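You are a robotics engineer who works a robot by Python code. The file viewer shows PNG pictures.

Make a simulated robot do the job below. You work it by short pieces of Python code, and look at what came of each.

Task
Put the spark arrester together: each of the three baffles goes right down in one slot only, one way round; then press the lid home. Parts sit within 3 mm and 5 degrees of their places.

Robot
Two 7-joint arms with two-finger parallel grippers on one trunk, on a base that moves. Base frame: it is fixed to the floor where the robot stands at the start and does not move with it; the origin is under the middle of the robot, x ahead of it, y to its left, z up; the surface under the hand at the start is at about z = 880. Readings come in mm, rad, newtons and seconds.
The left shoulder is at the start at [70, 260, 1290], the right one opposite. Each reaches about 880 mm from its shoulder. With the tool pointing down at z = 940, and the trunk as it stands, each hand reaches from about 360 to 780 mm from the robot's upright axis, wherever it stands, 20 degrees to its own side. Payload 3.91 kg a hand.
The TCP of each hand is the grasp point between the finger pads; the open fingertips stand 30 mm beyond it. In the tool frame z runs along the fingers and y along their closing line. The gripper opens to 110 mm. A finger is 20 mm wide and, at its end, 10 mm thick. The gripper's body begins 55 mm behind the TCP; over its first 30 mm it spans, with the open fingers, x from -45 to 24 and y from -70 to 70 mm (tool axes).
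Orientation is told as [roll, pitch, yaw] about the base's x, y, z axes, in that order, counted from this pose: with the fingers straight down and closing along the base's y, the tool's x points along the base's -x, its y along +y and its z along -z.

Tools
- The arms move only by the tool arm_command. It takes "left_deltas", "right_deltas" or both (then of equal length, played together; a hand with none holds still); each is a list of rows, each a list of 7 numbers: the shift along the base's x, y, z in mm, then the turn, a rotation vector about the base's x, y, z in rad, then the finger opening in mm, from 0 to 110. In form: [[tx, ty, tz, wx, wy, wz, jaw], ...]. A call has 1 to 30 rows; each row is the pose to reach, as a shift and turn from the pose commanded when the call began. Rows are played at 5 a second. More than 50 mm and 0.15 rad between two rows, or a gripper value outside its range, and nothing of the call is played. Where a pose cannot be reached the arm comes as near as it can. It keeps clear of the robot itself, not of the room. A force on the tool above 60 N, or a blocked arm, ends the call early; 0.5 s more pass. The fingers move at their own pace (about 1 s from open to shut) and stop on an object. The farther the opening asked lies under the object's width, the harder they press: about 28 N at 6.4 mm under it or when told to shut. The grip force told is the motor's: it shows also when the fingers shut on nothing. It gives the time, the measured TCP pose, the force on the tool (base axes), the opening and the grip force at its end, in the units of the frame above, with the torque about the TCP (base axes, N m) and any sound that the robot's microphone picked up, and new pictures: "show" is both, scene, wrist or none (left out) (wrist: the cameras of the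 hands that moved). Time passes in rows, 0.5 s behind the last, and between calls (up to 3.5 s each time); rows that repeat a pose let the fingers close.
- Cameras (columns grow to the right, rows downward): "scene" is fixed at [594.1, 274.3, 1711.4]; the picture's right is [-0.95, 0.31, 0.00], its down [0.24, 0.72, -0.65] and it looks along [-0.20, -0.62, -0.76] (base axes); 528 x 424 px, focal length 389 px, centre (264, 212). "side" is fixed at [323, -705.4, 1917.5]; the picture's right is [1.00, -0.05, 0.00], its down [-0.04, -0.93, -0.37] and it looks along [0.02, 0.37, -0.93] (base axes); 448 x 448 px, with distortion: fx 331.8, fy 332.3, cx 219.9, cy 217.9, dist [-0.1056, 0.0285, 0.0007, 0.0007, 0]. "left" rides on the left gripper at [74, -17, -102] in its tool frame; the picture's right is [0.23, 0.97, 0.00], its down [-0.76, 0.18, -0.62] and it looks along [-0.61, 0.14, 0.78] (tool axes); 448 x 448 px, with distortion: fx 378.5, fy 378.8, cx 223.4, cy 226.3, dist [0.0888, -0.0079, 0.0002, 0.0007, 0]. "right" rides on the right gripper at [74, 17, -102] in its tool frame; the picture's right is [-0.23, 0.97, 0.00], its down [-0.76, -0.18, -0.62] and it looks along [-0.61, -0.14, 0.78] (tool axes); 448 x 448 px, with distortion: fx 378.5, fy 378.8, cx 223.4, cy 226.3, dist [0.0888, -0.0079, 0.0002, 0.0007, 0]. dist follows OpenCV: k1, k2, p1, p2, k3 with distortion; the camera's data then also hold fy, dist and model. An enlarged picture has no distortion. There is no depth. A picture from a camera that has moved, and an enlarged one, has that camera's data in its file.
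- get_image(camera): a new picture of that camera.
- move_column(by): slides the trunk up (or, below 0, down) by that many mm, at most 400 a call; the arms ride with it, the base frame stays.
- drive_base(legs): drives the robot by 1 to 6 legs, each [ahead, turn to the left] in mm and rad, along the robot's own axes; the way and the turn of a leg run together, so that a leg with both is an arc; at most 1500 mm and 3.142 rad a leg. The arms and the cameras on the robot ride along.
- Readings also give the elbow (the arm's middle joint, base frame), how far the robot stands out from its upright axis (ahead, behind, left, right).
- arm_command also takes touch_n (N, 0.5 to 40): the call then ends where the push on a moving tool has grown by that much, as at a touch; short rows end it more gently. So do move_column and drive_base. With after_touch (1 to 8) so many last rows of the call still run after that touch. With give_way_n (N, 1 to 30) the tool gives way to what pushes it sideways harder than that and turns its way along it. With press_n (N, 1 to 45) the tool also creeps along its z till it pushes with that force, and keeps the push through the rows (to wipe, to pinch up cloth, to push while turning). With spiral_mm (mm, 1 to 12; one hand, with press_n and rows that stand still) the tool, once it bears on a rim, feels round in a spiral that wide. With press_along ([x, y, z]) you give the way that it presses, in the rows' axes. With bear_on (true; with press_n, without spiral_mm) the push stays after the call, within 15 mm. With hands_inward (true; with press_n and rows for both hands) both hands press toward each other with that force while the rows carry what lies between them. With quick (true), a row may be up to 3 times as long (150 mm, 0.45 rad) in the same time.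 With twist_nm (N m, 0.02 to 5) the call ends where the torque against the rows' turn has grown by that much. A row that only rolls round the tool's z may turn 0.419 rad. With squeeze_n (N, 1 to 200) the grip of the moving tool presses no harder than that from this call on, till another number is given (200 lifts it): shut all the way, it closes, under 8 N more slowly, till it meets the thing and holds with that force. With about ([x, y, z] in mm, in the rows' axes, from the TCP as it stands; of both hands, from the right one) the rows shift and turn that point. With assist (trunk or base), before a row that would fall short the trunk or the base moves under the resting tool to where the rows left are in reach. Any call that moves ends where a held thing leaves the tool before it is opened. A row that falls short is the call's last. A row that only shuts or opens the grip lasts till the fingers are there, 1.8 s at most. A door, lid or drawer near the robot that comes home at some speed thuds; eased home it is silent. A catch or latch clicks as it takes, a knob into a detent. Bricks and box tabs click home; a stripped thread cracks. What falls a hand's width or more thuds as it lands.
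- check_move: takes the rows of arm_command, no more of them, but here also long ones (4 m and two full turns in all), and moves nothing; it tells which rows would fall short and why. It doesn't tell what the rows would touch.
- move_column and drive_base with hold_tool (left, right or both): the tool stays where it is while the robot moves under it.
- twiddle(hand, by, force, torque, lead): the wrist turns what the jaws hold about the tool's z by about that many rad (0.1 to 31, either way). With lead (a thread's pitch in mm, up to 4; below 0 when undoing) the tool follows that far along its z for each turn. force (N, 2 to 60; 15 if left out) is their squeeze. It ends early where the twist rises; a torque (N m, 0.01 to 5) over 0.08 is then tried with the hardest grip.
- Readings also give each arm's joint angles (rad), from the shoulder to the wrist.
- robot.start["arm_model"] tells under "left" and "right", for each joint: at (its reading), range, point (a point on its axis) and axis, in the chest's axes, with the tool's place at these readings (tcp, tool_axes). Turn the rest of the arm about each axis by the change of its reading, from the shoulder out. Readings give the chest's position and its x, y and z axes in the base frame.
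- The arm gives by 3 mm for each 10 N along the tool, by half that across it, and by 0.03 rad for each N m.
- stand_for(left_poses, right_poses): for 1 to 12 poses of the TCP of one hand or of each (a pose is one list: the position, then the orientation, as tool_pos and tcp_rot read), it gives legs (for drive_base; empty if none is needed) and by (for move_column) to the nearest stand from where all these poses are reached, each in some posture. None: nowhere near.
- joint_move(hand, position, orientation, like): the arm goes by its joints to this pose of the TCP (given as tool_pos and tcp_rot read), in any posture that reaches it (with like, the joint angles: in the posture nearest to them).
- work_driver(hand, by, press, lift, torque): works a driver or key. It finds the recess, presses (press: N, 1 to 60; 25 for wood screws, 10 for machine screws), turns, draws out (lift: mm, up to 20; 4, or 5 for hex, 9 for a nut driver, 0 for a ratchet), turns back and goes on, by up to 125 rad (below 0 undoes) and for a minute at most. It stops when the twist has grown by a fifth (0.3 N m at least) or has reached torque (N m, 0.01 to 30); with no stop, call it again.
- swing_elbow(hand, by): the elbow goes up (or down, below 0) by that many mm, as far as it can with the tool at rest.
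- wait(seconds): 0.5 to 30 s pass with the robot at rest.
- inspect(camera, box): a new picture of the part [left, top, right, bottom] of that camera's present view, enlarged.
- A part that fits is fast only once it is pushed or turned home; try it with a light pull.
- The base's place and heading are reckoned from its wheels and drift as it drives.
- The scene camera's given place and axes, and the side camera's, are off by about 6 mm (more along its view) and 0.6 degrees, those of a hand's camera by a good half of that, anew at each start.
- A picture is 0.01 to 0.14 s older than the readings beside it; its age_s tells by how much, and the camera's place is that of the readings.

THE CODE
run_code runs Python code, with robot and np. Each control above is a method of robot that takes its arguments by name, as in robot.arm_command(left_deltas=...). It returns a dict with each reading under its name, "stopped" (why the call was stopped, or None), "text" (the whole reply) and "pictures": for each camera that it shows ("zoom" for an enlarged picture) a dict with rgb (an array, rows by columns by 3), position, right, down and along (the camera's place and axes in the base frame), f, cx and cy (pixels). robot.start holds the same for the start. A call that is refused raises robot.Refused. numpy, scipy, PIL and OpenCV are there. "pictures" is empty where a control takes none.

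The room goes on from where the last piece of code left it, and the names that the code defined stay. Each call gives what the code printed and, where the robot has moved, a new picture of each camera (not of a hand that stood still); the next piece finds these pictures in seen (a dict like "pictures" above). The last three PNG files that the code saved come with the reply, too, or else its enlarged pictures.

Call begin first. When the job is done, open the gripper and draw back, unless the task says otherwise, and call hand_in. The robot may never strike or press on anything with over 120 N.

Request:
begin()

```text
The code runs in /workdir/runs/start0.
t: 0.0
left_tool_pos: [316.3, -12.2, 1232.8]
left_tcp_rot: [0.001, 0.001, 0.002]
left_force: [0.7, -1.4, 0.3]
left_ft_torque: [0.0, -0.03, 0.0]
left_opening: 110.2
left_gripper_force: 0.0
left_joint angles: [2.281, 0.005, -1.525, 2.105, -1.194, 0.62, -2.473]
left_elbow: [356.3, 232.1, 1539.3]
right_tool_pos: [331.7, -492.9, 1227.1]
right_tcp_rot: [-0.001, 0.0, 0.0]
right_force: [-0.3, 0.2, -0.1]
right_ft_torque: [0.01, -0.03, 0.0]
right_opening: 110.1
right_gripper_force: 0.1
right_joint angles: [0.024, 2.21, 0.126, 2.18, -1.278, 0.595, 2.304]
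right_elbow: [96.7, -560.1, 1518.8]
trunk travel left (down, up): [-800.0, 140.0]
robot x, y, heading: [-0.3, -0.2, -0.002]
stands out: [439.0, 284.0, 323.0, 646.0]
chest position: [0.5, 0.1, 1290.1]
chest axes: [[1.0, 0.0, -0.0001], [0.0, 1.0, 0.0002], [0.0001, -0.0002, 1.0]]
at 0 s; pictures: scene, right, left, side
```

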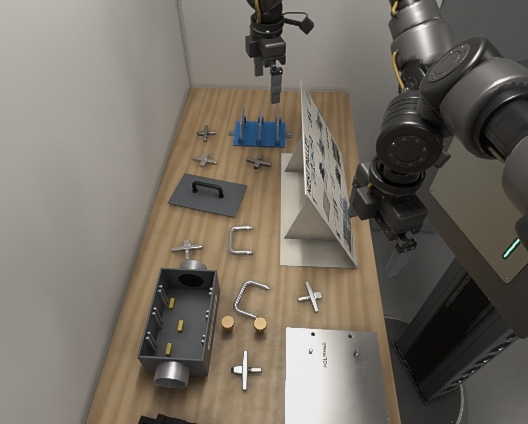

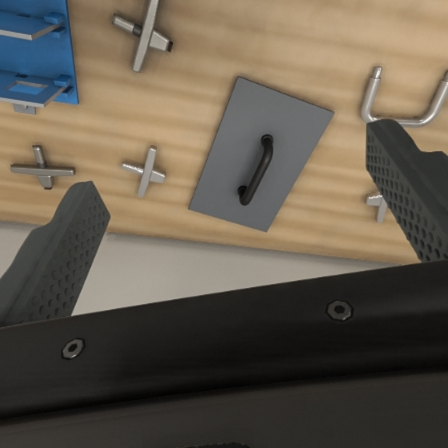

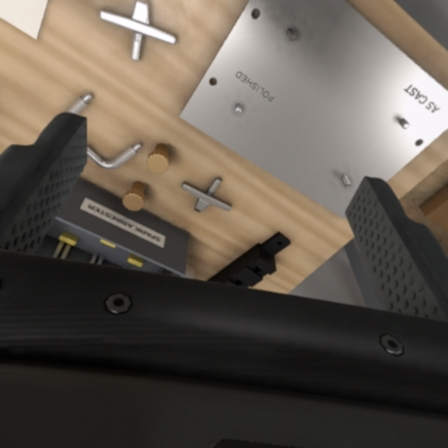

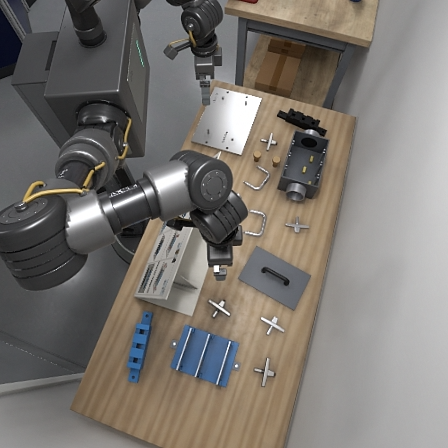

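```python
from PIL import Image
import cv2
def save(p,name):
    Image.fromarray(np.asarray(p['rgb']).astype(np.uint8)).save(name)
print(robot.start.keys())
for k,v in robot.start['pictures'].items():
    print(k,{a:(b if a!='rgb' else b.shape) for a,b in v.items()})
r=robot.inspect(camera='scene',box=[120,250,240,400]); z1=r['pictures']['zoom']; save(z1,'z1.png'); print(r['text'])
r=robot.inspect(camera='scene',box=[215,90,305,170]); z2=r['pictures']['zoom']; save(z2,'z2.png')
r=robot.inspect(camera='side',box=[160,310,250,400]); z3=r['pictures']['zoom']; save(z3,'z3.png')
print({a:(b if a!='rgb' else b.shape) for a,b in z3.items()})
```

```text
dict_keys(['stopped', 'text', 't', 'left_tool_pos', 'left_tcp_rot', 'left_force', 'left_ft_torque', 'left_opening', 'left_gripper_force', 'left_joint angles', 'left_elbow', 'right_tool_pos', 'right_tcp_rot', 'right_force', 'right_ft_torque', 'right_opening', 'right_gripper_force', 'right_joint angles', 'right_elbow', 'trunk travel left (down, up)', 'robot x, y, heading', 'stands out', 'chest position', 'chest axes', 'pictures', 'arm_model'])
scene {'position': array([ 594.1,  274.3, 1711.4]), 'right': array([-0.9508,  0.3098,  0.    ]), 'down': array([ 0.2358,  0.7237, -0.6486]), 'along': array([-0.2009, -0.6167, -0.7611]), 'f': 388.7, 'cx': 264.0, 'cy': 212.0, 'age_s': 0.075, 'rgb': (424, 528, 3)}
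right {'position': array([ 257.8, -474.3, 1328.2]), 'right': array([ 0.2274,  0.9738, -0.001 ]), 'down': array([ 0.7613, -0.1772,  0.6238]), 'along': array([ 0.6072, -0.1425, -0.7817]), 'f': 378.5, 'cx': 223.4, 'cy': 226.3, 'fy': 378.8, 'dist': array([ 0.0888, -0.0079,  0.0002,  0.0007,  0.    ]), 'model': 'radial', 'age_s': 0.082, 'rgb': (448, 448, 3)}
left {'position': array([ 244.6,  -28.9, 1334.6]), 'right': array([-2.291e-01,  9.734e-01,  2.000e-04]), 'down': array([0.7605, 0.1788, 0.6242]), 'along': array([ 0.6075,  0.1431, -0.7813]), 'f': 378.5, 'cx': 223.4, 'cy': 226.3, 'fy': 378.8, 'dist': array([ 0.0888, -0.0079,  0.0002,  0.0007,  0.    ]), 'model': 'radial', 'age_s': 0.079, 'rgb': (448, 448, 3)}
side {'position': array([ 323. , -705.4, 1917.5]), 'right': array([ 0.9988, -0.048 ,  0.    ]), 'down': array([-0.0446, -0.9274, -0.3715]), 'along': array([ 0.0178,  0.371 , -0.9284]), 'f': 331.8, 'cx': 219.9, 'cy': 217.9, 'fy': 332.3, 'dist': array([-0.1056,  0.0285,  0.0007,  0.0007,  0.    ]), 'model': 'radial', 'age_s': 0.068, 'rgb': (448, 448, 3)}
2.83 times; it has an f, cx and cy of its own
{'position': array([ 323. , -705.4, 1917.5]), 'right': array([ 0.9988, -0.048 ,  0.    ]), 'down': array([-0.0446, -0.9274, -0.3715]), 'along': array([ 0.0178,  0.371 , -0.9284]), 'f': 1558.9, 'cx': 296.9, 'cy': -435.8, 'age_s': 0.068, 'rgb': (448, 448, 3)}
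at 0 s; pictures: z1.png, z2.png, z3.png
```

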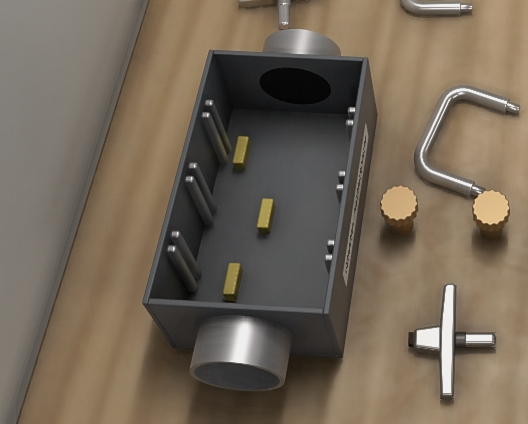

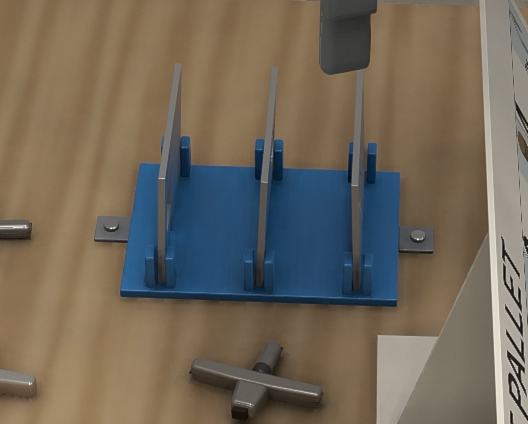

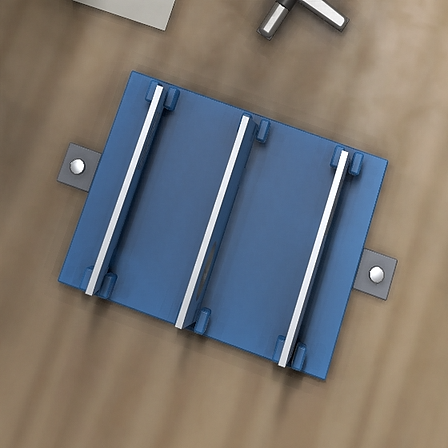

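```python
from scipy.spatial.transform import Rotation as Rot
np.set_printoptions(precision=2,suppress=True,linewidth=160)
def ray(p,u,v):
    fx=p['f']; fy=p.get('fy',fx)
    if 'dist' in p:
        K=np.array([[fx,0,p['cx']],[0,fy,p['cy']],[0,0,1.]])
        x,y=cv2.undistortPoints(np.array([[[u,v]]],float),K,np.array(p['dist'],float))[0,0]
    else:
        x=(u-p['cx'])/fx; y=(v-p['cy'])/fy
    d=x*np.array(p['right'])+y*np.array(p['down'])+np.array(p['along'])
    return np.array(p['position'],float), d/np.linalg.norm(d)
def onz(p,u,v,z):
    o,d=ray(p,u,v); return o+d*(z-o[2])/d[2]
def onplane(p,u,v,P,n):
    o,d=ray(p,u,v); n=np.array(n,float); return o+d*((np.array(P)-o)@n)/(d@n)
def proj(p,P):
    P=np.atleast_2d(np.array(P,float))-np.array(p['position'])
    c=np.stack([P@p['right'],P@p['down'],P@p['along']],1)
    fx=p['f']; fy=p.get('fy',fx)
    K=np.array([[fx,0,p['cx']],[0,fy,p['cy']],[0,0,1.]])
    d=np.array(p['dist'],float) if 'dist' in p else np.zeros(5)
    return cv2.projectPoints(c,np.zeros(3),np.zeros(3),K,d)[0].reshape(-1,2)
def tri(obs):
    A=np.zeros((3,3));b=np.zeros(3);L=[]
    for p,u,v in obs:
        o,d=ray(p,u,v);M=np.eye(3)-np.outer(d,d);A+=M;b+=M@o;L.append((o,M))
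    X=np.linalg.solve(A,b)
    return X,[round(float(np.linalg.norm(M@(X-o))),2) for o,M in L]
r=robot.inspect(camera='side',box=[258,115,348,205]); z4=r['pictures']['zoom']; save(z4,'z1.png')
r=robot.inspect(camera='side',box=[230,235,320,325]); z5=r['pictures']['zoom']; save(z5,'z2.png')
r=robot.inspect(camera='scene',box=[160,155,260,235]); z6=r['pictures']['zoom']; save(z6,'z3.png')
print('baffle ends')
for a,b in [((178,65),(287,366)),((162,178),(345,152)),((275,69),(180,328)),((265,182),(246,117)),((361,70),(90,294)),((356,186),(159,87))]:
    print(tri([(z2,*a),(z3,*b)]))
print('rack plate')
for a,b in [((140,165),(326,378)),((121,291),(389,160)),((397,300),(132,71)),((400,173),(58,281))]:
    print(tri([(z2,*a),(z3,*b)]))
```

```text
baffle ends
(array([ 314.45, -794.89,  972.9 ]), [1.18, 1.18])
(array([ 353.56, -688.5 ,  972.22]), [2.51, 2.51])
(array([ 257.45, -773.83,  971.71]), [1.75, 1.75])
(array([ 297.68, -666.98,  971.83]), [2.07, 2.07])
(array([ 208.17, -754.45,  973.17]), [1.42, 1.42])
(array([ 248.04, -648.23,  970.91]), [1.98, 1.98])
rack plate
(array([ 337.58, -810.24,  892.39]), [2.65, 2.65])
(array([ 382.49, -692.82,  891.5 ]), [2.28, 2.28])
(array([ 224.73, -633.01,  891.37]), [1.91, 1.91])
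(array([ 179.59, -750.81,  891.93]), [1.98, 1.98])
at 0 s; pictures: z1.png, z2.png, z3.png
```

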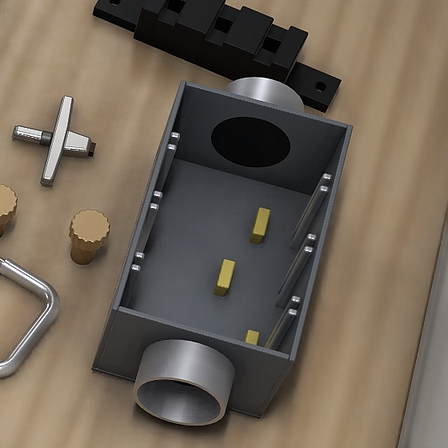

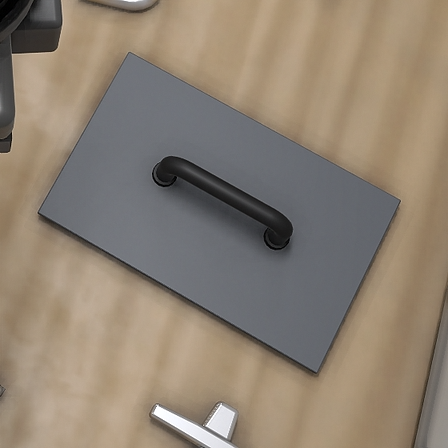

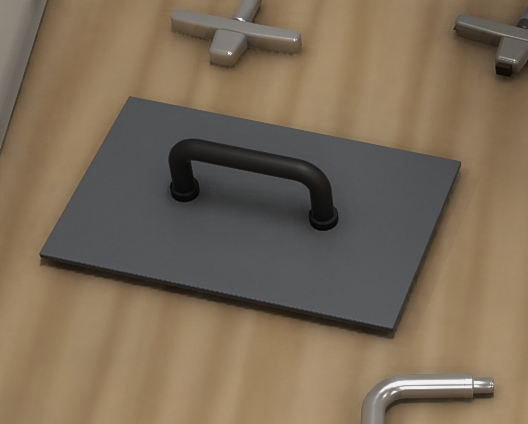

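```python
print('box rim')
for a,b in [((210,51),(295,360)),((368,59),(113,309)),((329,314),(183,81)),((144,303),(352,126))]:
    print(tri([(z1,*a),(z4,*b)]))
print('guides')
for a,b in [((209,102),(291,311)),((205,115),(295,299)),((193,165),(307,249)),((189,179),(311,237)),((174,234),(323,188)),((170,248),(327,176)),((352,110),(135,267)),((350,123),(139,254)),((342,174),(154,207)),((340,187),(157,194)),((331,242),(171,147)),((329,257),(175,135))]:
    print(tri([(z1,*a),(z4,*b)]))
print('keys')
for a,b in [((265,212),(226,273)),((232,277),(261,220))]:
    print(tri([(z1,*a),(z4,*b)]))
print(onz(z1,241,149,898))
print('lid')
for a,b in [((129,97),(317,372)),((461,161),(38,212)),((394,330),(129,52)),((40,255),(401,200))]:
    print(tri([(z6,*a),(z5,*b)]))
S=robot.start['pictures']
print('board', [onz(S['scene'],u,v,880) for u,v in [(280,265),(357,266),(281,153)]])
print([onz(S['side'],u,v,880) for u,v in [(192,317),(136,296),(72,409),(356,118),(218,81)]])
print(robot.start['arm_model'])
```

```text
box rim
(array([ 665.24, -237.95,  973.76]), [2.48, 2.48])
(array([ 549.25, -193.5 ,  972.4 ]), [2.13, 2.13])
(array([621.03,  -9.97, 969.99]), [1.52, 1.52])
(array([736.21, -54.67, 971.33]), [2.77, 2.77])
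guides
(array([ 672.35, -197.25,  966.06]), [3.58, 3.58])
(array([ 676.95, -187.63,  965.  ]), [3.61, 3.61])
(array([ 691.39, -149.04,  964.86]), [3.51, 3.51])
(array([ 695.88, -139.23,  964.12]), [3.41, 3.41])
(array([ 711.14, -100.26,  964.22]), [3.81, 3.81])
(array([715.24, -90.77, 964.52]), [3.6, 3.6])
(array([ 570.51, -157.72,  964.81]), [2.72, 2.72])
(array([ 574.5 , -147.51,  964.59]), [2.66, 2.66])
(array([ 589.72, -109.47,  962.99]), [2.36, 2.36])
(array([593.16, -99.5 , 963.7 ]), [2.56, 2.56])
(array([608.19, -61.02, 963.4 ]), [2.63, 2.63])
(array([612.1 , -50.97, 963.28]), [2.35, 2.35])
keys
(array([ 652.97, -128.74,  900.46]), [2.85, 2.85])
(array([685.32, -85.42, 900.73]), [2.94, 2.94])
[ 664.9  -190.38  898.  ]
lid
(array([ 555.89, -607.91,  893.45]), [3.35, 3.35])
(array([ 390.62, -501.28,  892.99]), [2.26, 2.26])
(array([ 457.99, -397.34,  890.  ]), [1.98, 1.98])
(array([ 623.66, -504.36,  891.6 ]), [3.02, 3.02])
board [array([ 390.65, -220.18,  880.  ]), array([ 207.68, -157.45,  880.  ]), array([ 244.96, -620.27,  880.  ])]
[array([ 242.7 , -609.81,  880.  ]), array([  69.28, -539.44,  880.  ]), array([-108.12, -857.09,  880.  ]), array([899.71, 107.38, 880.  ]), array([364.06, 316.19, 880.  ])]
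{'left': {'at': [2.28097, 0.00506, -1.52489, 2.10504, -1.1945, 0.61907, -2.47261], 'range': [[-1.15192, 2.96706], [-0.40143, 2.56563], [-2.56563, 2.56563], [0.03491, 2.51327], [-1.46608, 1.46608], [-2.00713, 2.00713], [-3.00197, 3.00197]], 'point': [[69.9, 188.1, 0.0], [69.9, 260.4, 0.0], [155.9, 261.0, 74.0], [355.9, 231.5, 247.9], [281.0, 15.7, 196.5], [316.3, -12.2, 133.4], [316.3, -12.2, 78.4]], 'axis': [[0.0, -1.0, 0.0002], [-0.6521, 0.0002, 0.7582], [-0.7582, -0.0052, -0.652], [0.6515, -0.0461, -0.7572], [-0.6392, 0.5042, -0.5807], [0.6194, 0.7851, -0.0001], [-0.0003, 0.0004, 1.0]], 'slides': [False, False, False, False, False, False, False], 'tcp': [316.3, -12.3, -56.6], 'tool_axes': [[-1.0, -0.001, -0.0003], [-0.001, 1.0, -0.0004], [0.0003, -0.0004, -1.0]]}, 'right': {'at': [0.02391, 2.21028, 0.12514, 2.17992, -1.27706, 0.59446, 2.30418], 'range': [[-1.15192, 2.96706], [-0.40143, 2.56563], [-2.56563, 2.56563], [0.03491, 2.51327], [-1.46608, 1.46608], [-2.00713, 2.00713], [-3.00197, 3.00197]], 'point': [[69.9, -187.5, 0.1], [69.9, -259.9, 0.1], [68.2, -350.9, 67.9], [95.1, -561.1, 229.8], [302.5, -459.5, 191.5], [331.6, -491.8, 127.3], [331.6, -491.8, 72.3]], 'axis': [[0.0, -1.0, 0.0002], [-0.9997, 0.0, -0.024], [-0.0143, -0.8023, 0.5968], [-0.1439, 0.5923, 0.7928], [0.5544, -0.6153, 0.5604], [0.7429, 0.6694, 0.0], [0.0003, -0.0003, -1.0]], 'slides': [False, False, False, False, False, False, False], 'tcp': [331.7, -491.8, -62.7], 'tool_axes': [[-1.0, 0.0001, -0.0003], [0.0001, 1.0, -0.0003], [0.0003, -0.0003, -1.0]]}}
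at 0 s; pictures: none, as the robot has not moved
```

```python
R0=np.diag([-1.,1,-1])
last=dict(robot.start)
def Rof(rpy): return Rot.from_euler('xyz',rpy).as_matrix()@R0
def Ryaw(deg,pitch=0,roll=0): return Rot.from_euler('xyz',[roll,pitch,deg],degrees=True).as_matrix()@R0
def pose(h): return np.array(last[h+'_tool_pos'],float), Rof(last[h+'_tcp_rot'])
JAW={'left':110,'right':110}
def mkrows(h,P=None,R=None,jaw=None,step=40,rstep=0.12,hold=0,rv=None):
    p0,Rc=pose(h)
    d=np.zeros(3) if P is None else np.array(P,float)-p0
    w=np.zeros(3) if R is None else Rot.from_matrix(R@Rc.T).as_rotvec()
    if rv is not None: w=np.array(rv,float)
    n=int(max(1,np.ceil(np.linalg.norm(d)/step),np.ceil(np.linalg.norm(w)/rstep)))
    j=JAW[h] if jaw is None else jaw
    rows=[[*map(float,d*(i/n)),*map(float,w*(i/n)),float(j)] for i in range(1,n+1)]
    return rows+[rows[-1]]*hold
def rep(r,h):
    print(h,'pos',np.array(r[h+'_tool_pos']),'rpy',np.degrees(r[h+'_tcp_rot']),'F',r[h+'_force'],'T',r[h+'_ft_torque'],'open',r[h+'_opening'],'gf',r[h+'_gripper_force'],'stop',r['stopped'])
def cmd(h,rows,quiet=False,**kw):
    global last
    r=robot.arm_command(**{h+'_deltas':rows},**kw); last=r; JAW[h]=rows[-1][6]
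    if not quiet: rep(r,h)
    ex=[l for l in r['text'].split('\n') if any(s in l.lower() for s in ['sound','click','thud','short','heard'])]
    if ex: print(ex)
    return r
def go(h,P=None,R=None,jaw=None,step=40,rstep=0.12,hold=0,rv=None,**kw):
    return cmd(h,mkrows(h,P,R,jaw,step,rstep,hold,rv),**kw)
def chk(h,P=None,R=None,rv=None):
    r=robot.check_move(**{h+'_deltas':mkrows(h,P,R,rv=rv,step=48,rstep=0.145)}); print(r['text']); return r
r=robot.inspect(camera='scene',box=[240,60,400,280]); z7=r['pictures']['zoom']; save(z7,'z1.png')
r=robot.inspect(camera='side',box=[110,190,240,330]); z8=r['pictures']['zoom']; save(z8,'z2.png')
chk('right',[215,-715,1130],Ryaw(-20))
```

```text
every row is in reach
at 0 s; pictures: scene, side, z1.png, z2.png
```

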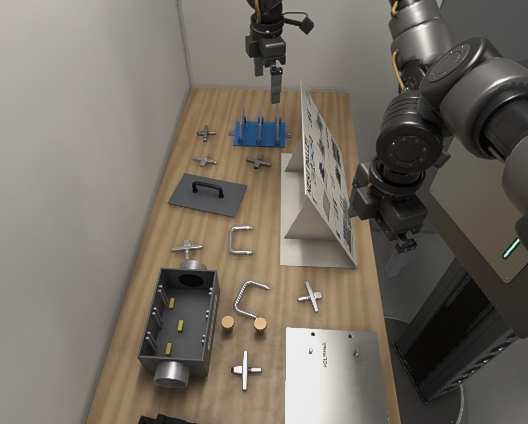

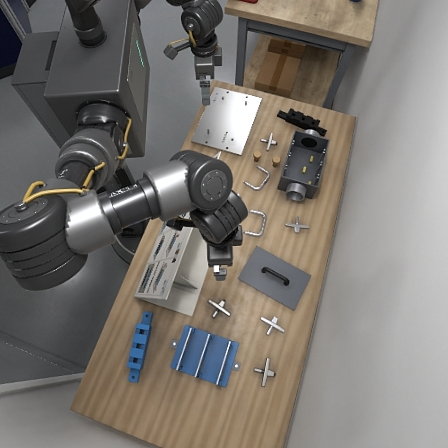

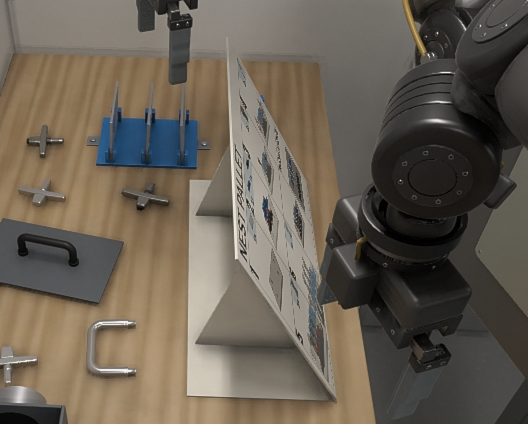

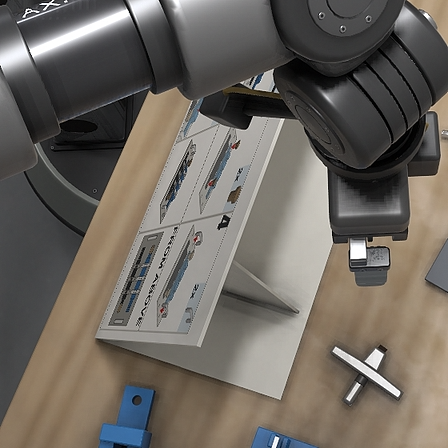

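```python
print(tri([(z7,227,38),(z8,199,346)]))
go('right',[290,-720,1227],Ryaw(-15))
```

```text
(array([ 206.61, -593.29, 1148.93]), [1.18, 1.18])
right pos [ 287.  -721.2 1227.8] rpy [  0.17  -0.11 -14.95] F [0.2, 0.4, 0.1] T [0.0, -0.02, -0.04] open 110.1 gf 0.0 stop None
at 2 s; pictures: scene, right, side
```

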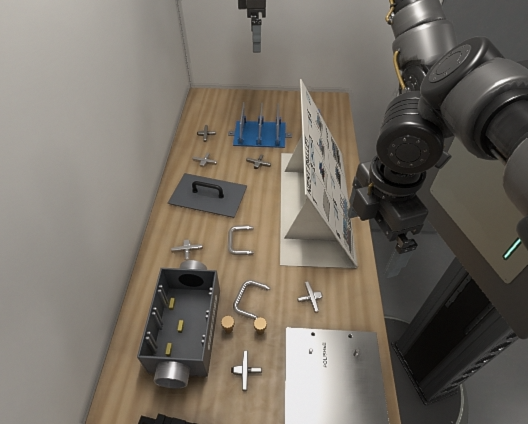

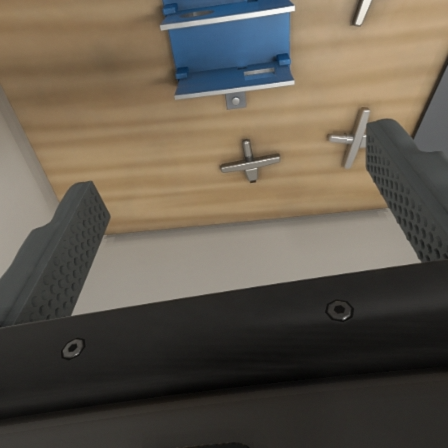

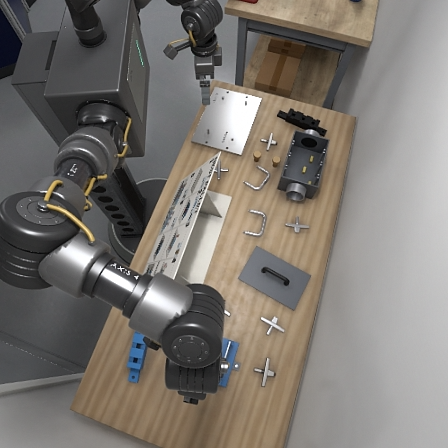

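```python
r=go('right',[130,-730,1200],Ryaw(-8))
print(r['text'])
r=robot.inspect(camera='right',box=[150,40,330,220]); w1=r['pictures']['zoom']; save(w1,'z1.png')
```

```text
right pos [ 131.3 -727.7 1200.2] rpy [-0.23  0.29 -8.08] F [-0.1, -0.5, -0.3] T [0.01, 0.03, 0.0] open 110.1 gf 0.0 stop None
t: 4.1
left_tool_pos: [316.7, -12.3, 1232.6]
left_tcp_rot: [0.001, 0.001, 0.002]
left_force: [-0.4, 0.6, -0.1]
left_ft_torque: [0.02, -0.02, -0.01]
left_opening: 110.2
left_gripper_force: 0.1
left_joint angles: [2.281, 0.005, -1.525, 2.105, -1.194, 0.618, -2.473]
left_elbow: [356.3, 232.1, 1539.3]
right_tool_pos: [131.3, -727.7, 1200.2]
right_tcp_rot: [-0.004, 0.005, -0.141]
right_force: [-0.1, -0.5, -0.3]
right_ft_torque: [0.01, 0.03, 0.0]
right_opening: 110.1
right_gripper_force: 0.0
right_joint angles: [0.499, 2.356, -1.0, 1.712, -1.131, 0.609, 1.428]
right_elbow: [-35.1, -544.8, 1516.5]
right joints allow a turn about the tool's z of: [1.571, -4.712]
trunk travel left (down, up): [-800.0, 140.0]
robot x, y, heading: [-0.3, -0.2, -0.002]
stands out: [439.0, 284.0, 323.0, 799.0]
chest position: [1.5, -0.3, 1289.9]
chest axes: [[1.0, -0.0001, -0.0005], [0.0001, 1.0, 0.0003], [0.0005, -0.0003, 1.0]]
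at 4 s; pictures: scene, right, side, z1.png
```

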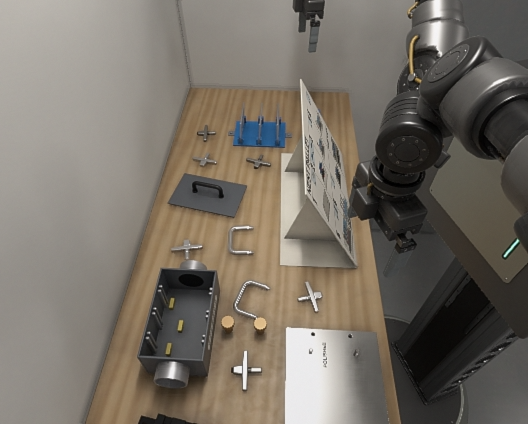

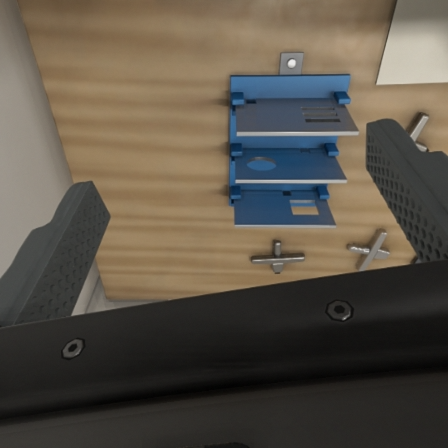

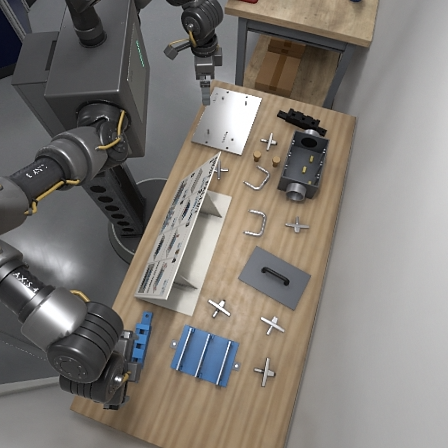

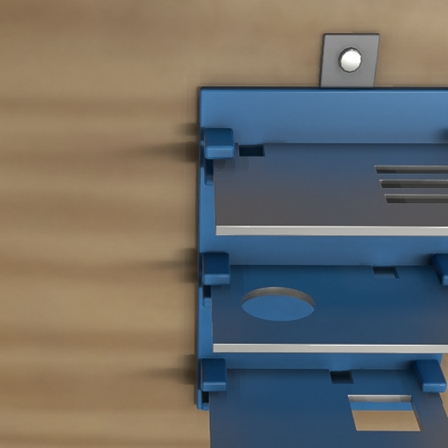

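```python
r=robot.inspect(camera='right',box=[220,85,370,235]); w2=r['pictures']['zoom']
def big(p,name,s=2,box=None):
    im=np.asarray(p['rgb']).astype(np.uint8)
    if box: im=im[box[1]:box[3],box[0]:box[2]]
    Image.fromarray(cv2.resize(im,None,fx=s,fy=s,interpolation=cv2.INTER_CUBIC)).save(name)
big(w2,'z1.png')
r=robot.inspect(camera='side',box=[160,310,250,400]); z3=r['pictures']['zoom']
```

```text
at 4 s; pictures: z1.png
```

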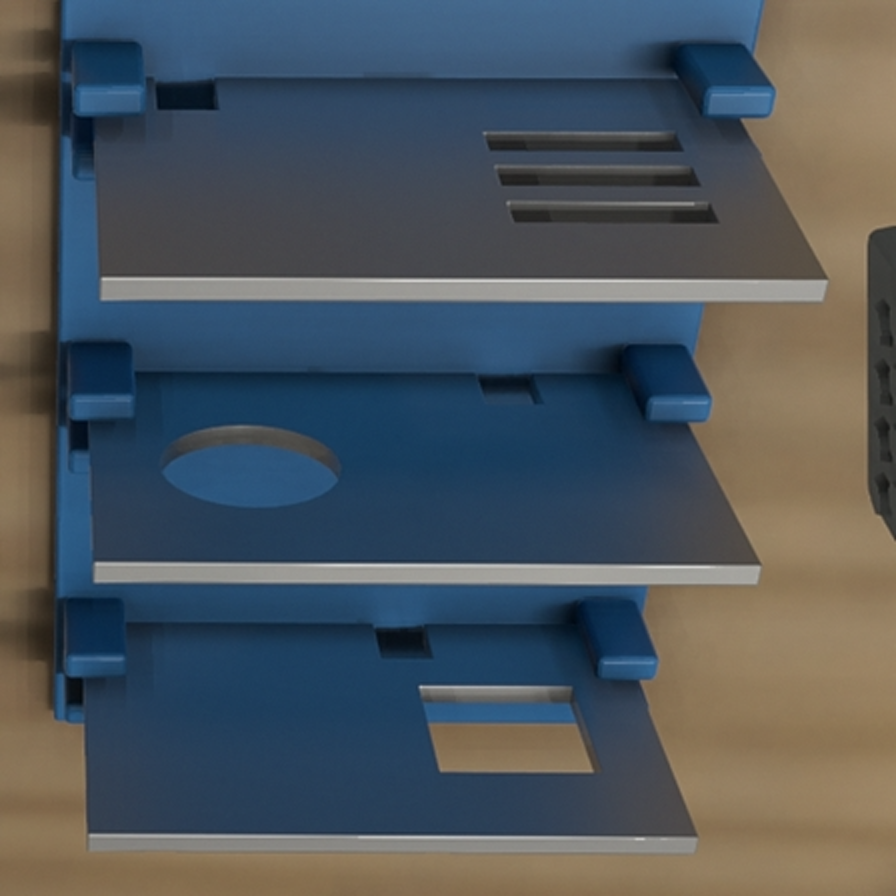

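```python
def h2(u,v): return ((u+.5)/2-.5,(v+.5)/2-.5)
B={'A':dict(tl=(101,279),tr=(828,280),tl2=(102,300),tr2=(825,301),nl=(157,80),nr=(213,79),nl2=(157,110),nr2=(218,109)),
   'B':dict(tl=(94,563),tr=(761,565),tl2=(95,582),tr2=(758,583),nl=(477,375),nr=(531,375),nl2=(484,403),nr2=(542,404)),
   'C':dict(tl=(89,835),tr=(698,837),tl2=(90,850),tr2=(696,852),nl=(374,626),nr=(425,626),nl2=(380,657),nr2=(432,657))}
sidepts={'A':((90,294),(159,87)),'B':((180,328),(246,117)),'C':((287,366),(345,152))}
for k,b in B.items():
    ml=(np.array(b['tl'])+b['tl2'])/2; mr=(np.array(b['tr'])+b['tr2'])/2
    print(k,tri([(w2,*h2(*ml)),(z3,*sidepts[k][0])]),tri([(w2,*h2(*mr)),(z3,*sidepts[k][1])]))
    zt=972
    L=onz(w2,*h2(*b['tl']),zt);Rr=onz(w2,*h2(*b['tr']),zt); L2=onz(w2,*h2(*b['tl2']),zt)
    e=(Rr-L)/np.linalg.norm(Rr-L); c=(L+Rr)/2; n=np.array([e[1],-e[0],0])
    print('  len',np.linalg.norm(Rr-L),'thick',(L2-L)@n,'centre',c+n*((L2-L)@n)/2,'dir',np.degrees(np.arctan2(-e[0],e[1])))
    for q in ['nl','nr']:
        P=onz(w2,*h2(*b[q]),891); print('  ',q,(P-c)@e,(P-c)@n)
    for q in ['nl2','nr2']:
        P=onplane(w2,*h2(*b[q]),c,n); print('  ',q,(P-c)@e,P[2])
th=np.radians(-21.3); ea=np.array([np.cos(th),np.sin(th),0]); eb=np.array([-np.sin(th),np.cos(th),0])
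bc=np.array([642.9,-124.0,0])
for P in [[652.97,-128.74,900],[685.32,-85.42,900],onz(z1,241,149,900.5)]:
    print((np.array(P)-bc)@ea,(np.array(P)-bc)@eb)
```

```text
A (array([ 207.  , -750.42,  969.9 ]), [3.84, 3.84]) (array([ 245.94, -645.3 ,  974.5 ]), [2.62, 2.62])
  len 111.61230960973704 thick 3.4684790851794665 centre [ 226.72 -694.4   972.  ] dir -21.252581645279133
   nl -43.86700721568633 -1.4005833793429174
   nr -33.740155135133605 -1.5937135658756179
   nl2 -44.27288763788959 901.9340364625632
   nr2 -33.404138825477446 901.4232098321752
B (array([ 256.19, -769.74,  967.33]), [3.99, 3.99]) (array([ 295.35, -663.56,  971.09]), [2.84, 2.84])
  len 111.65171623991662 thick 3.7271169557844535 centre [ 274.24 -712.98  972.  ] dir -21.326818900207908
   nl 21.338753262544305 6.247067684367559
   nr 31.958714120107615 6.215248613756371
   nl2 18.289147933907458 914.6797188059047
   nr2 29.074422197903278 915.0130460470568
C (array([ 314.01, -791.73,  963.37]), [3.82, 3.82]) (array([ 351.08, -684.7 ,  969.3 ]), [3.1, 3.1])
  len 111.55701728934721 thick 3.520038357657801 centre [ 328.29 -733.85  972.  ] dir -21.319024650401214
   nl 6.518387460447565 6.951218464132079
   nr 17.365320959393692 6.912895112516854
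   nl2 4.492051261206526 913.2118953837028
   nr2 15.07031064834796 913.1546544097232
11.103941494228446 -0.7582765278925999
25.508109402531552 51.353764756914245
43.890541963038274 -52.60019965762547
at 4 s; pictures: none, as the robot has not moved
```

```python
VIEWS=[]
def snap(h,tag,box=None):
    global last
    r=robot.get_image(camera=h) if box is None else robot.inspect(camera=h,box=box)
    p=dict(r['pictures'][h if box is None else 'zoom'])
    p['tcp'],p['R']=pose(h); p['hand']=h; p['tag']=tag
    VIEWS.append(p); return p
def arminfo(h): print('  joints',last[h+'_joint angles'],'elbow',last[h+'_elbow'],'chest',last['chest position'])
w2['tcp'],w2['R']=pose('right'); w2['hand']='right'; w2['tag']='rack0'; VIEWS.append(w2)
go('right',[260,-760,1200],Ryaw(30)); arminfo('right')
go('right',[262,-752,1120],Ryaw(68.7)); arminfo('right')
p=snap('right','rack1'); big(p,'z1.png')
```

```text
right pos [ 262.2 -761.2 1199.3] rpy [ 0.23 -0.23 30.19] F [0.5, 0.0, -0.2] T [0.02, -0.01, -0.02] open 110.1 gf 0.0 stop None
  joints [-0.007, 2.251, -0.677, 1.41, -1.0, 0.78, 0.876] elbow [95.3, -565.7, 1514.2] chest [1.6, 0.4, 1290.2]
right pos [ 260.1 -750.9 1119.8] rpy [ 0.11  0.06 68.53] F [0.0, -0.4, 0.5] T [-0.01, 0.03, 0.01] open 110.1 gf 0.0 stop None
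  joints [-0.044, 2.19, -0.78, 1.548, -0.752, 0.637, 0.386] elbow [102.5, -579.8, 1494.5] chest [0.6, 0.2, 1290.8]
at 7 s; pictures: scene, right, side, z1.png
```

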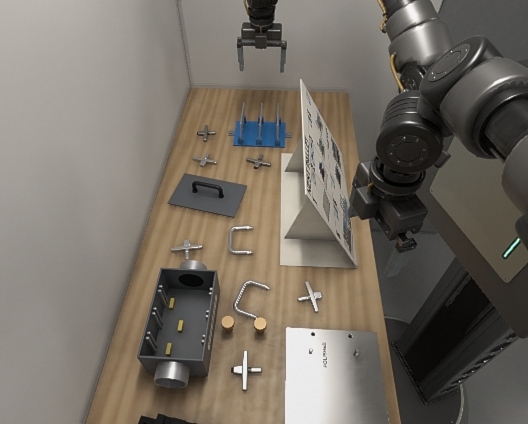

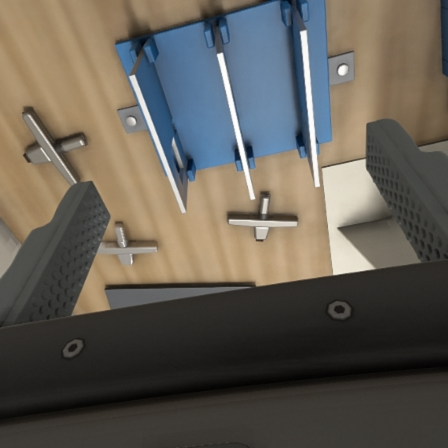

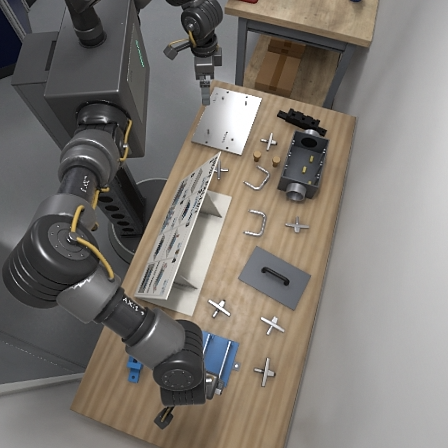

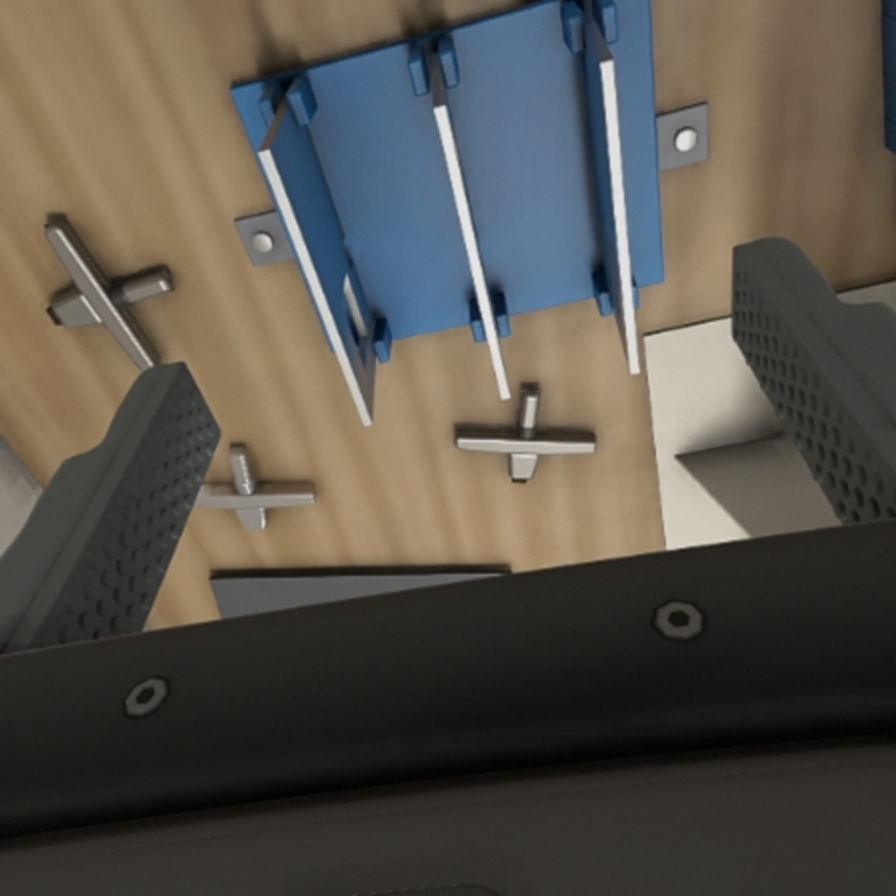

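```python
p1=snap('right','rack1z',[110,0,360,250]); big(p1,'z1.png')
go('right',[335,-765,1130],Ryaw(159)); arminfo('right')
p=snap('right','rack2'); big(p,'z2.png')
```

```text
right pos [ 335.9 -766.  1128.9] rpy [ -0.23  -0.23 159.17] F [0.0, 0.3, 0.2] T [-0.01, -0.03, 0.01] open 110.1 gf 0.1 stop None
  joints [-0.463, 2.316, -0.738, 1.365, -0.288, 0.855, -0.892] elbow [198.3, -552.7, 1496.6] chest [0.8, 0.4, 1290.8]
at 11 s; pictures: scene, right, side, z1.png, z2.png
```

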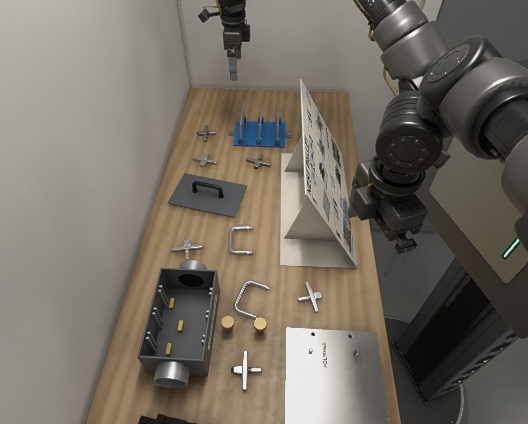

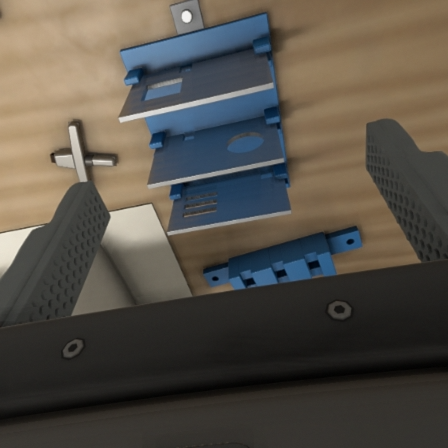

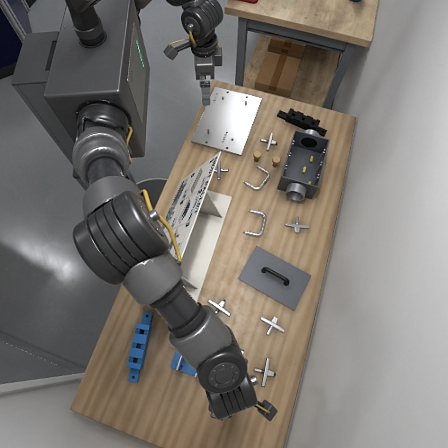

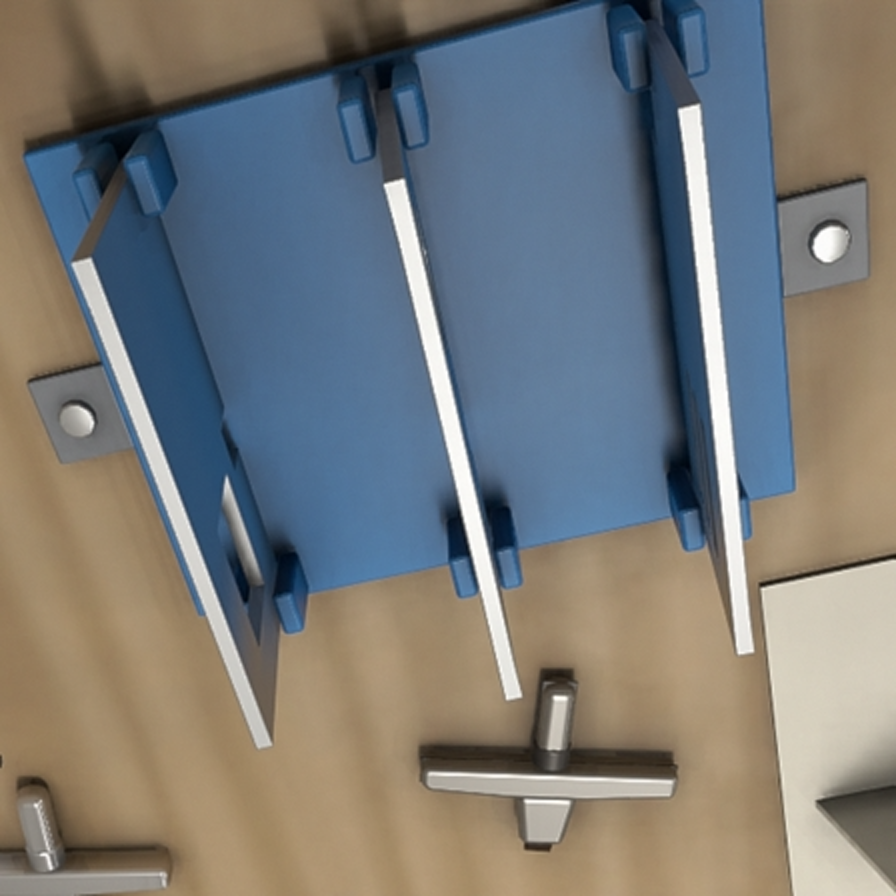

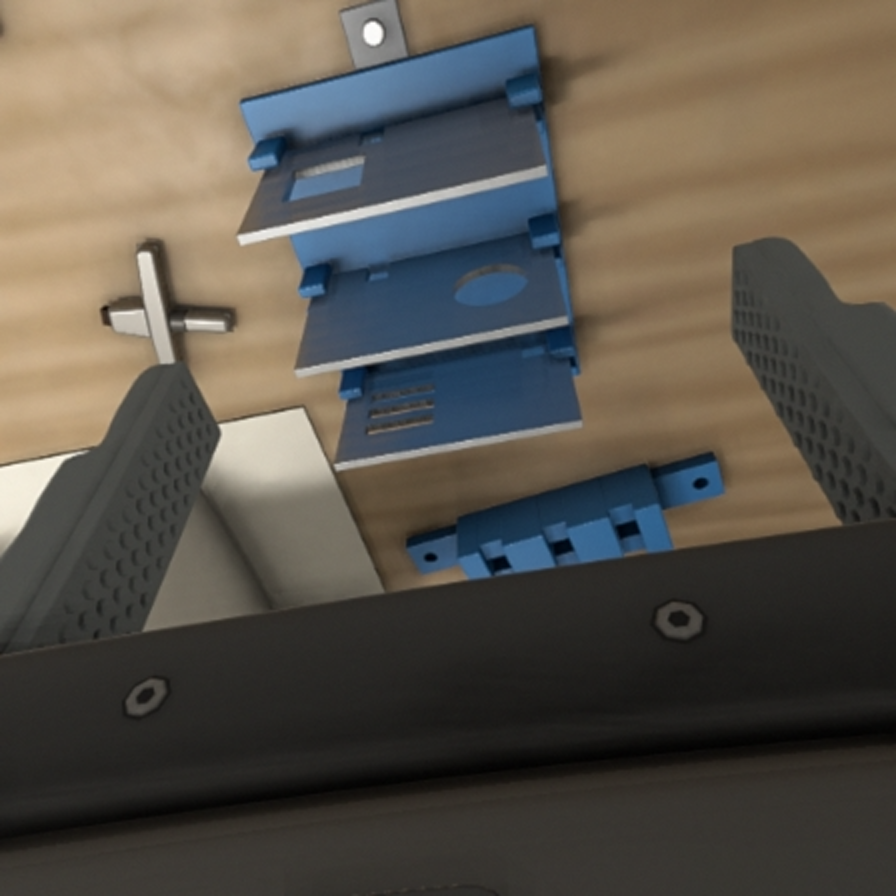

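```python
p2=snap('right','rack2z',[90,0,330,240]); big(p2,'z1.png')
go('right',[300,-755,1060],Ryaw(114)); arminfo('right')
p3=snap('right','rack3'); big(p3,'z2.png')
```

```text
right pos [ 301.6 -755.5 1060.5] rpy [  0.06   0.29 113.79] F [0.2, 0.2, -0.4] T [0.01, -0.01, -0.01] open 110.1 gf 0.0 stop None
  joints [-0.349, 2.159, -0.693, 1.487, -0.49, 0.616, -0.236] elbow [158.0, -584.5, 1461.0] chest [-0.1, 0.5, 1288.6]
at 13 s; pictures: scene, right, side, z1.png, z2.png
```

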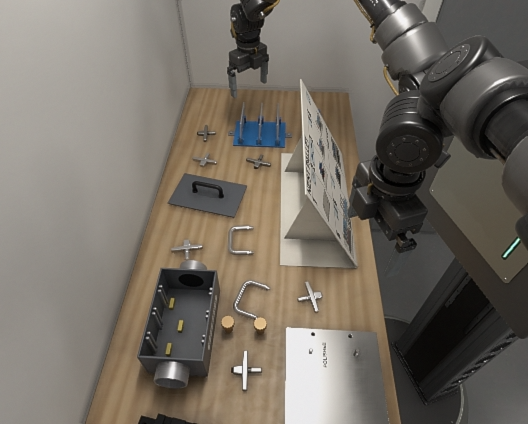

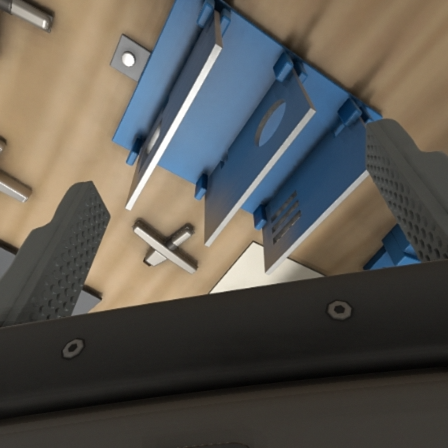

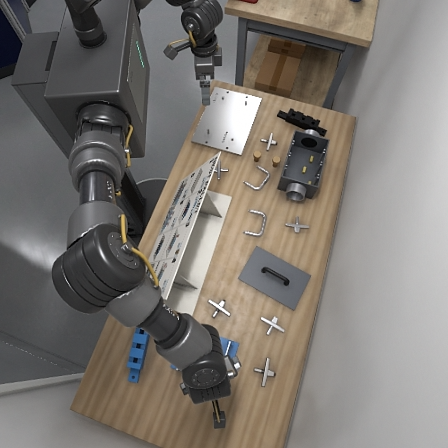

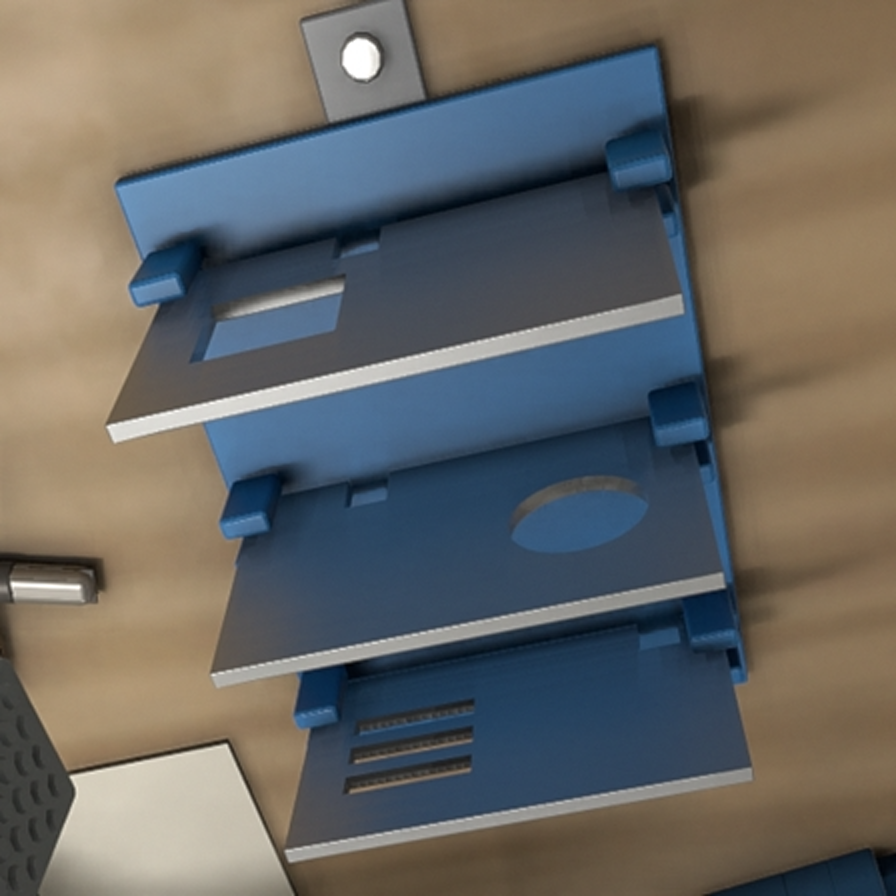

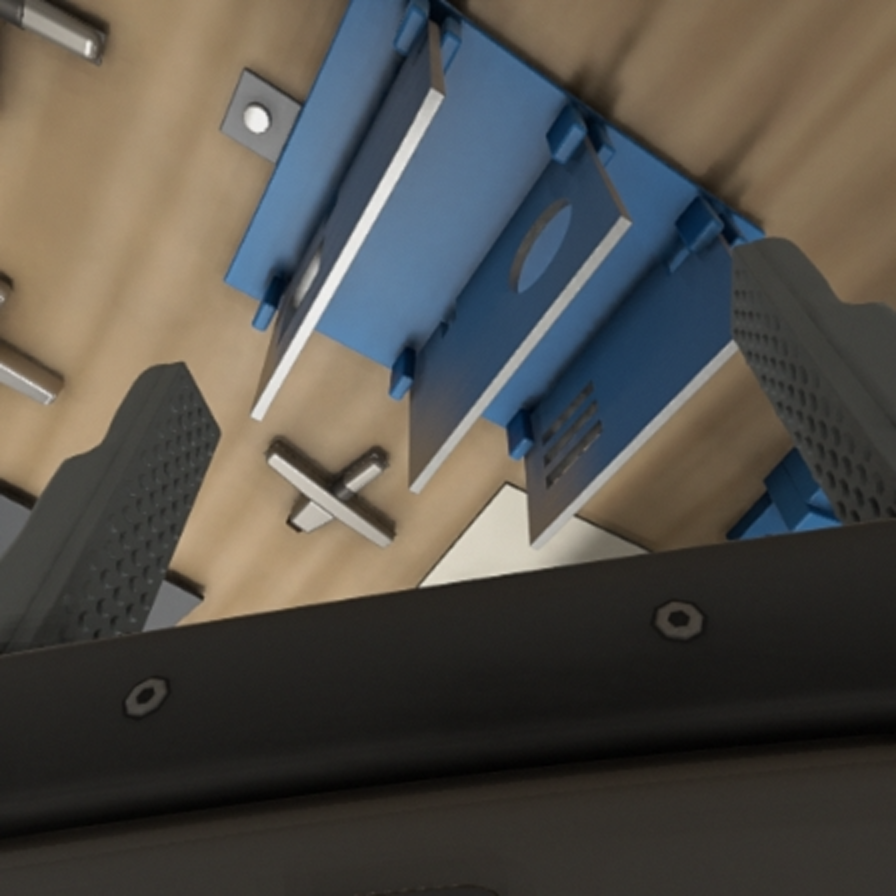

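```python
go('right',[400,-700,1200],Ryaw(90),quiet=True)
go('right',[560,-400,1200],Ryaw(69),quiet=True); arminfo('right')
go('right',[612,-190,1130],Ryaw(68.7)); arminfo('right')
p=snap('right','box0'); big(p,'z1.png')
```

```text
joints [-0.764, 2.567, 0.588, 1.538, -1.133, 0.663, 1.147] elbow [314.4, -451.4, 1510.3] chest [-1.8, -1.4, 1291.0]
right pos [ 576.  -329.5 1176.2] rpy [-0.63 -0.23 68.81] F [-0.4, 0.0, 0.1] T [0.0, 0.04, -0.01] open 110.1 gf 0.1 stop None
['right hand out of reach, approached as far as the arm can: row 3 (row 3: joint 2, 5 at its end (1 is at the shoulder); short by 36.0 mm and 0.0 rad)']
  joints [-1.045, 2.555, 1.108, 1.477, -1.456, 0.435, 1.185] elbow [363.3, -446.0, 1448.4] chest [0.6, -1.2, 1292.0]
at 18 s; pictures: scene, right, side, z1.png
```

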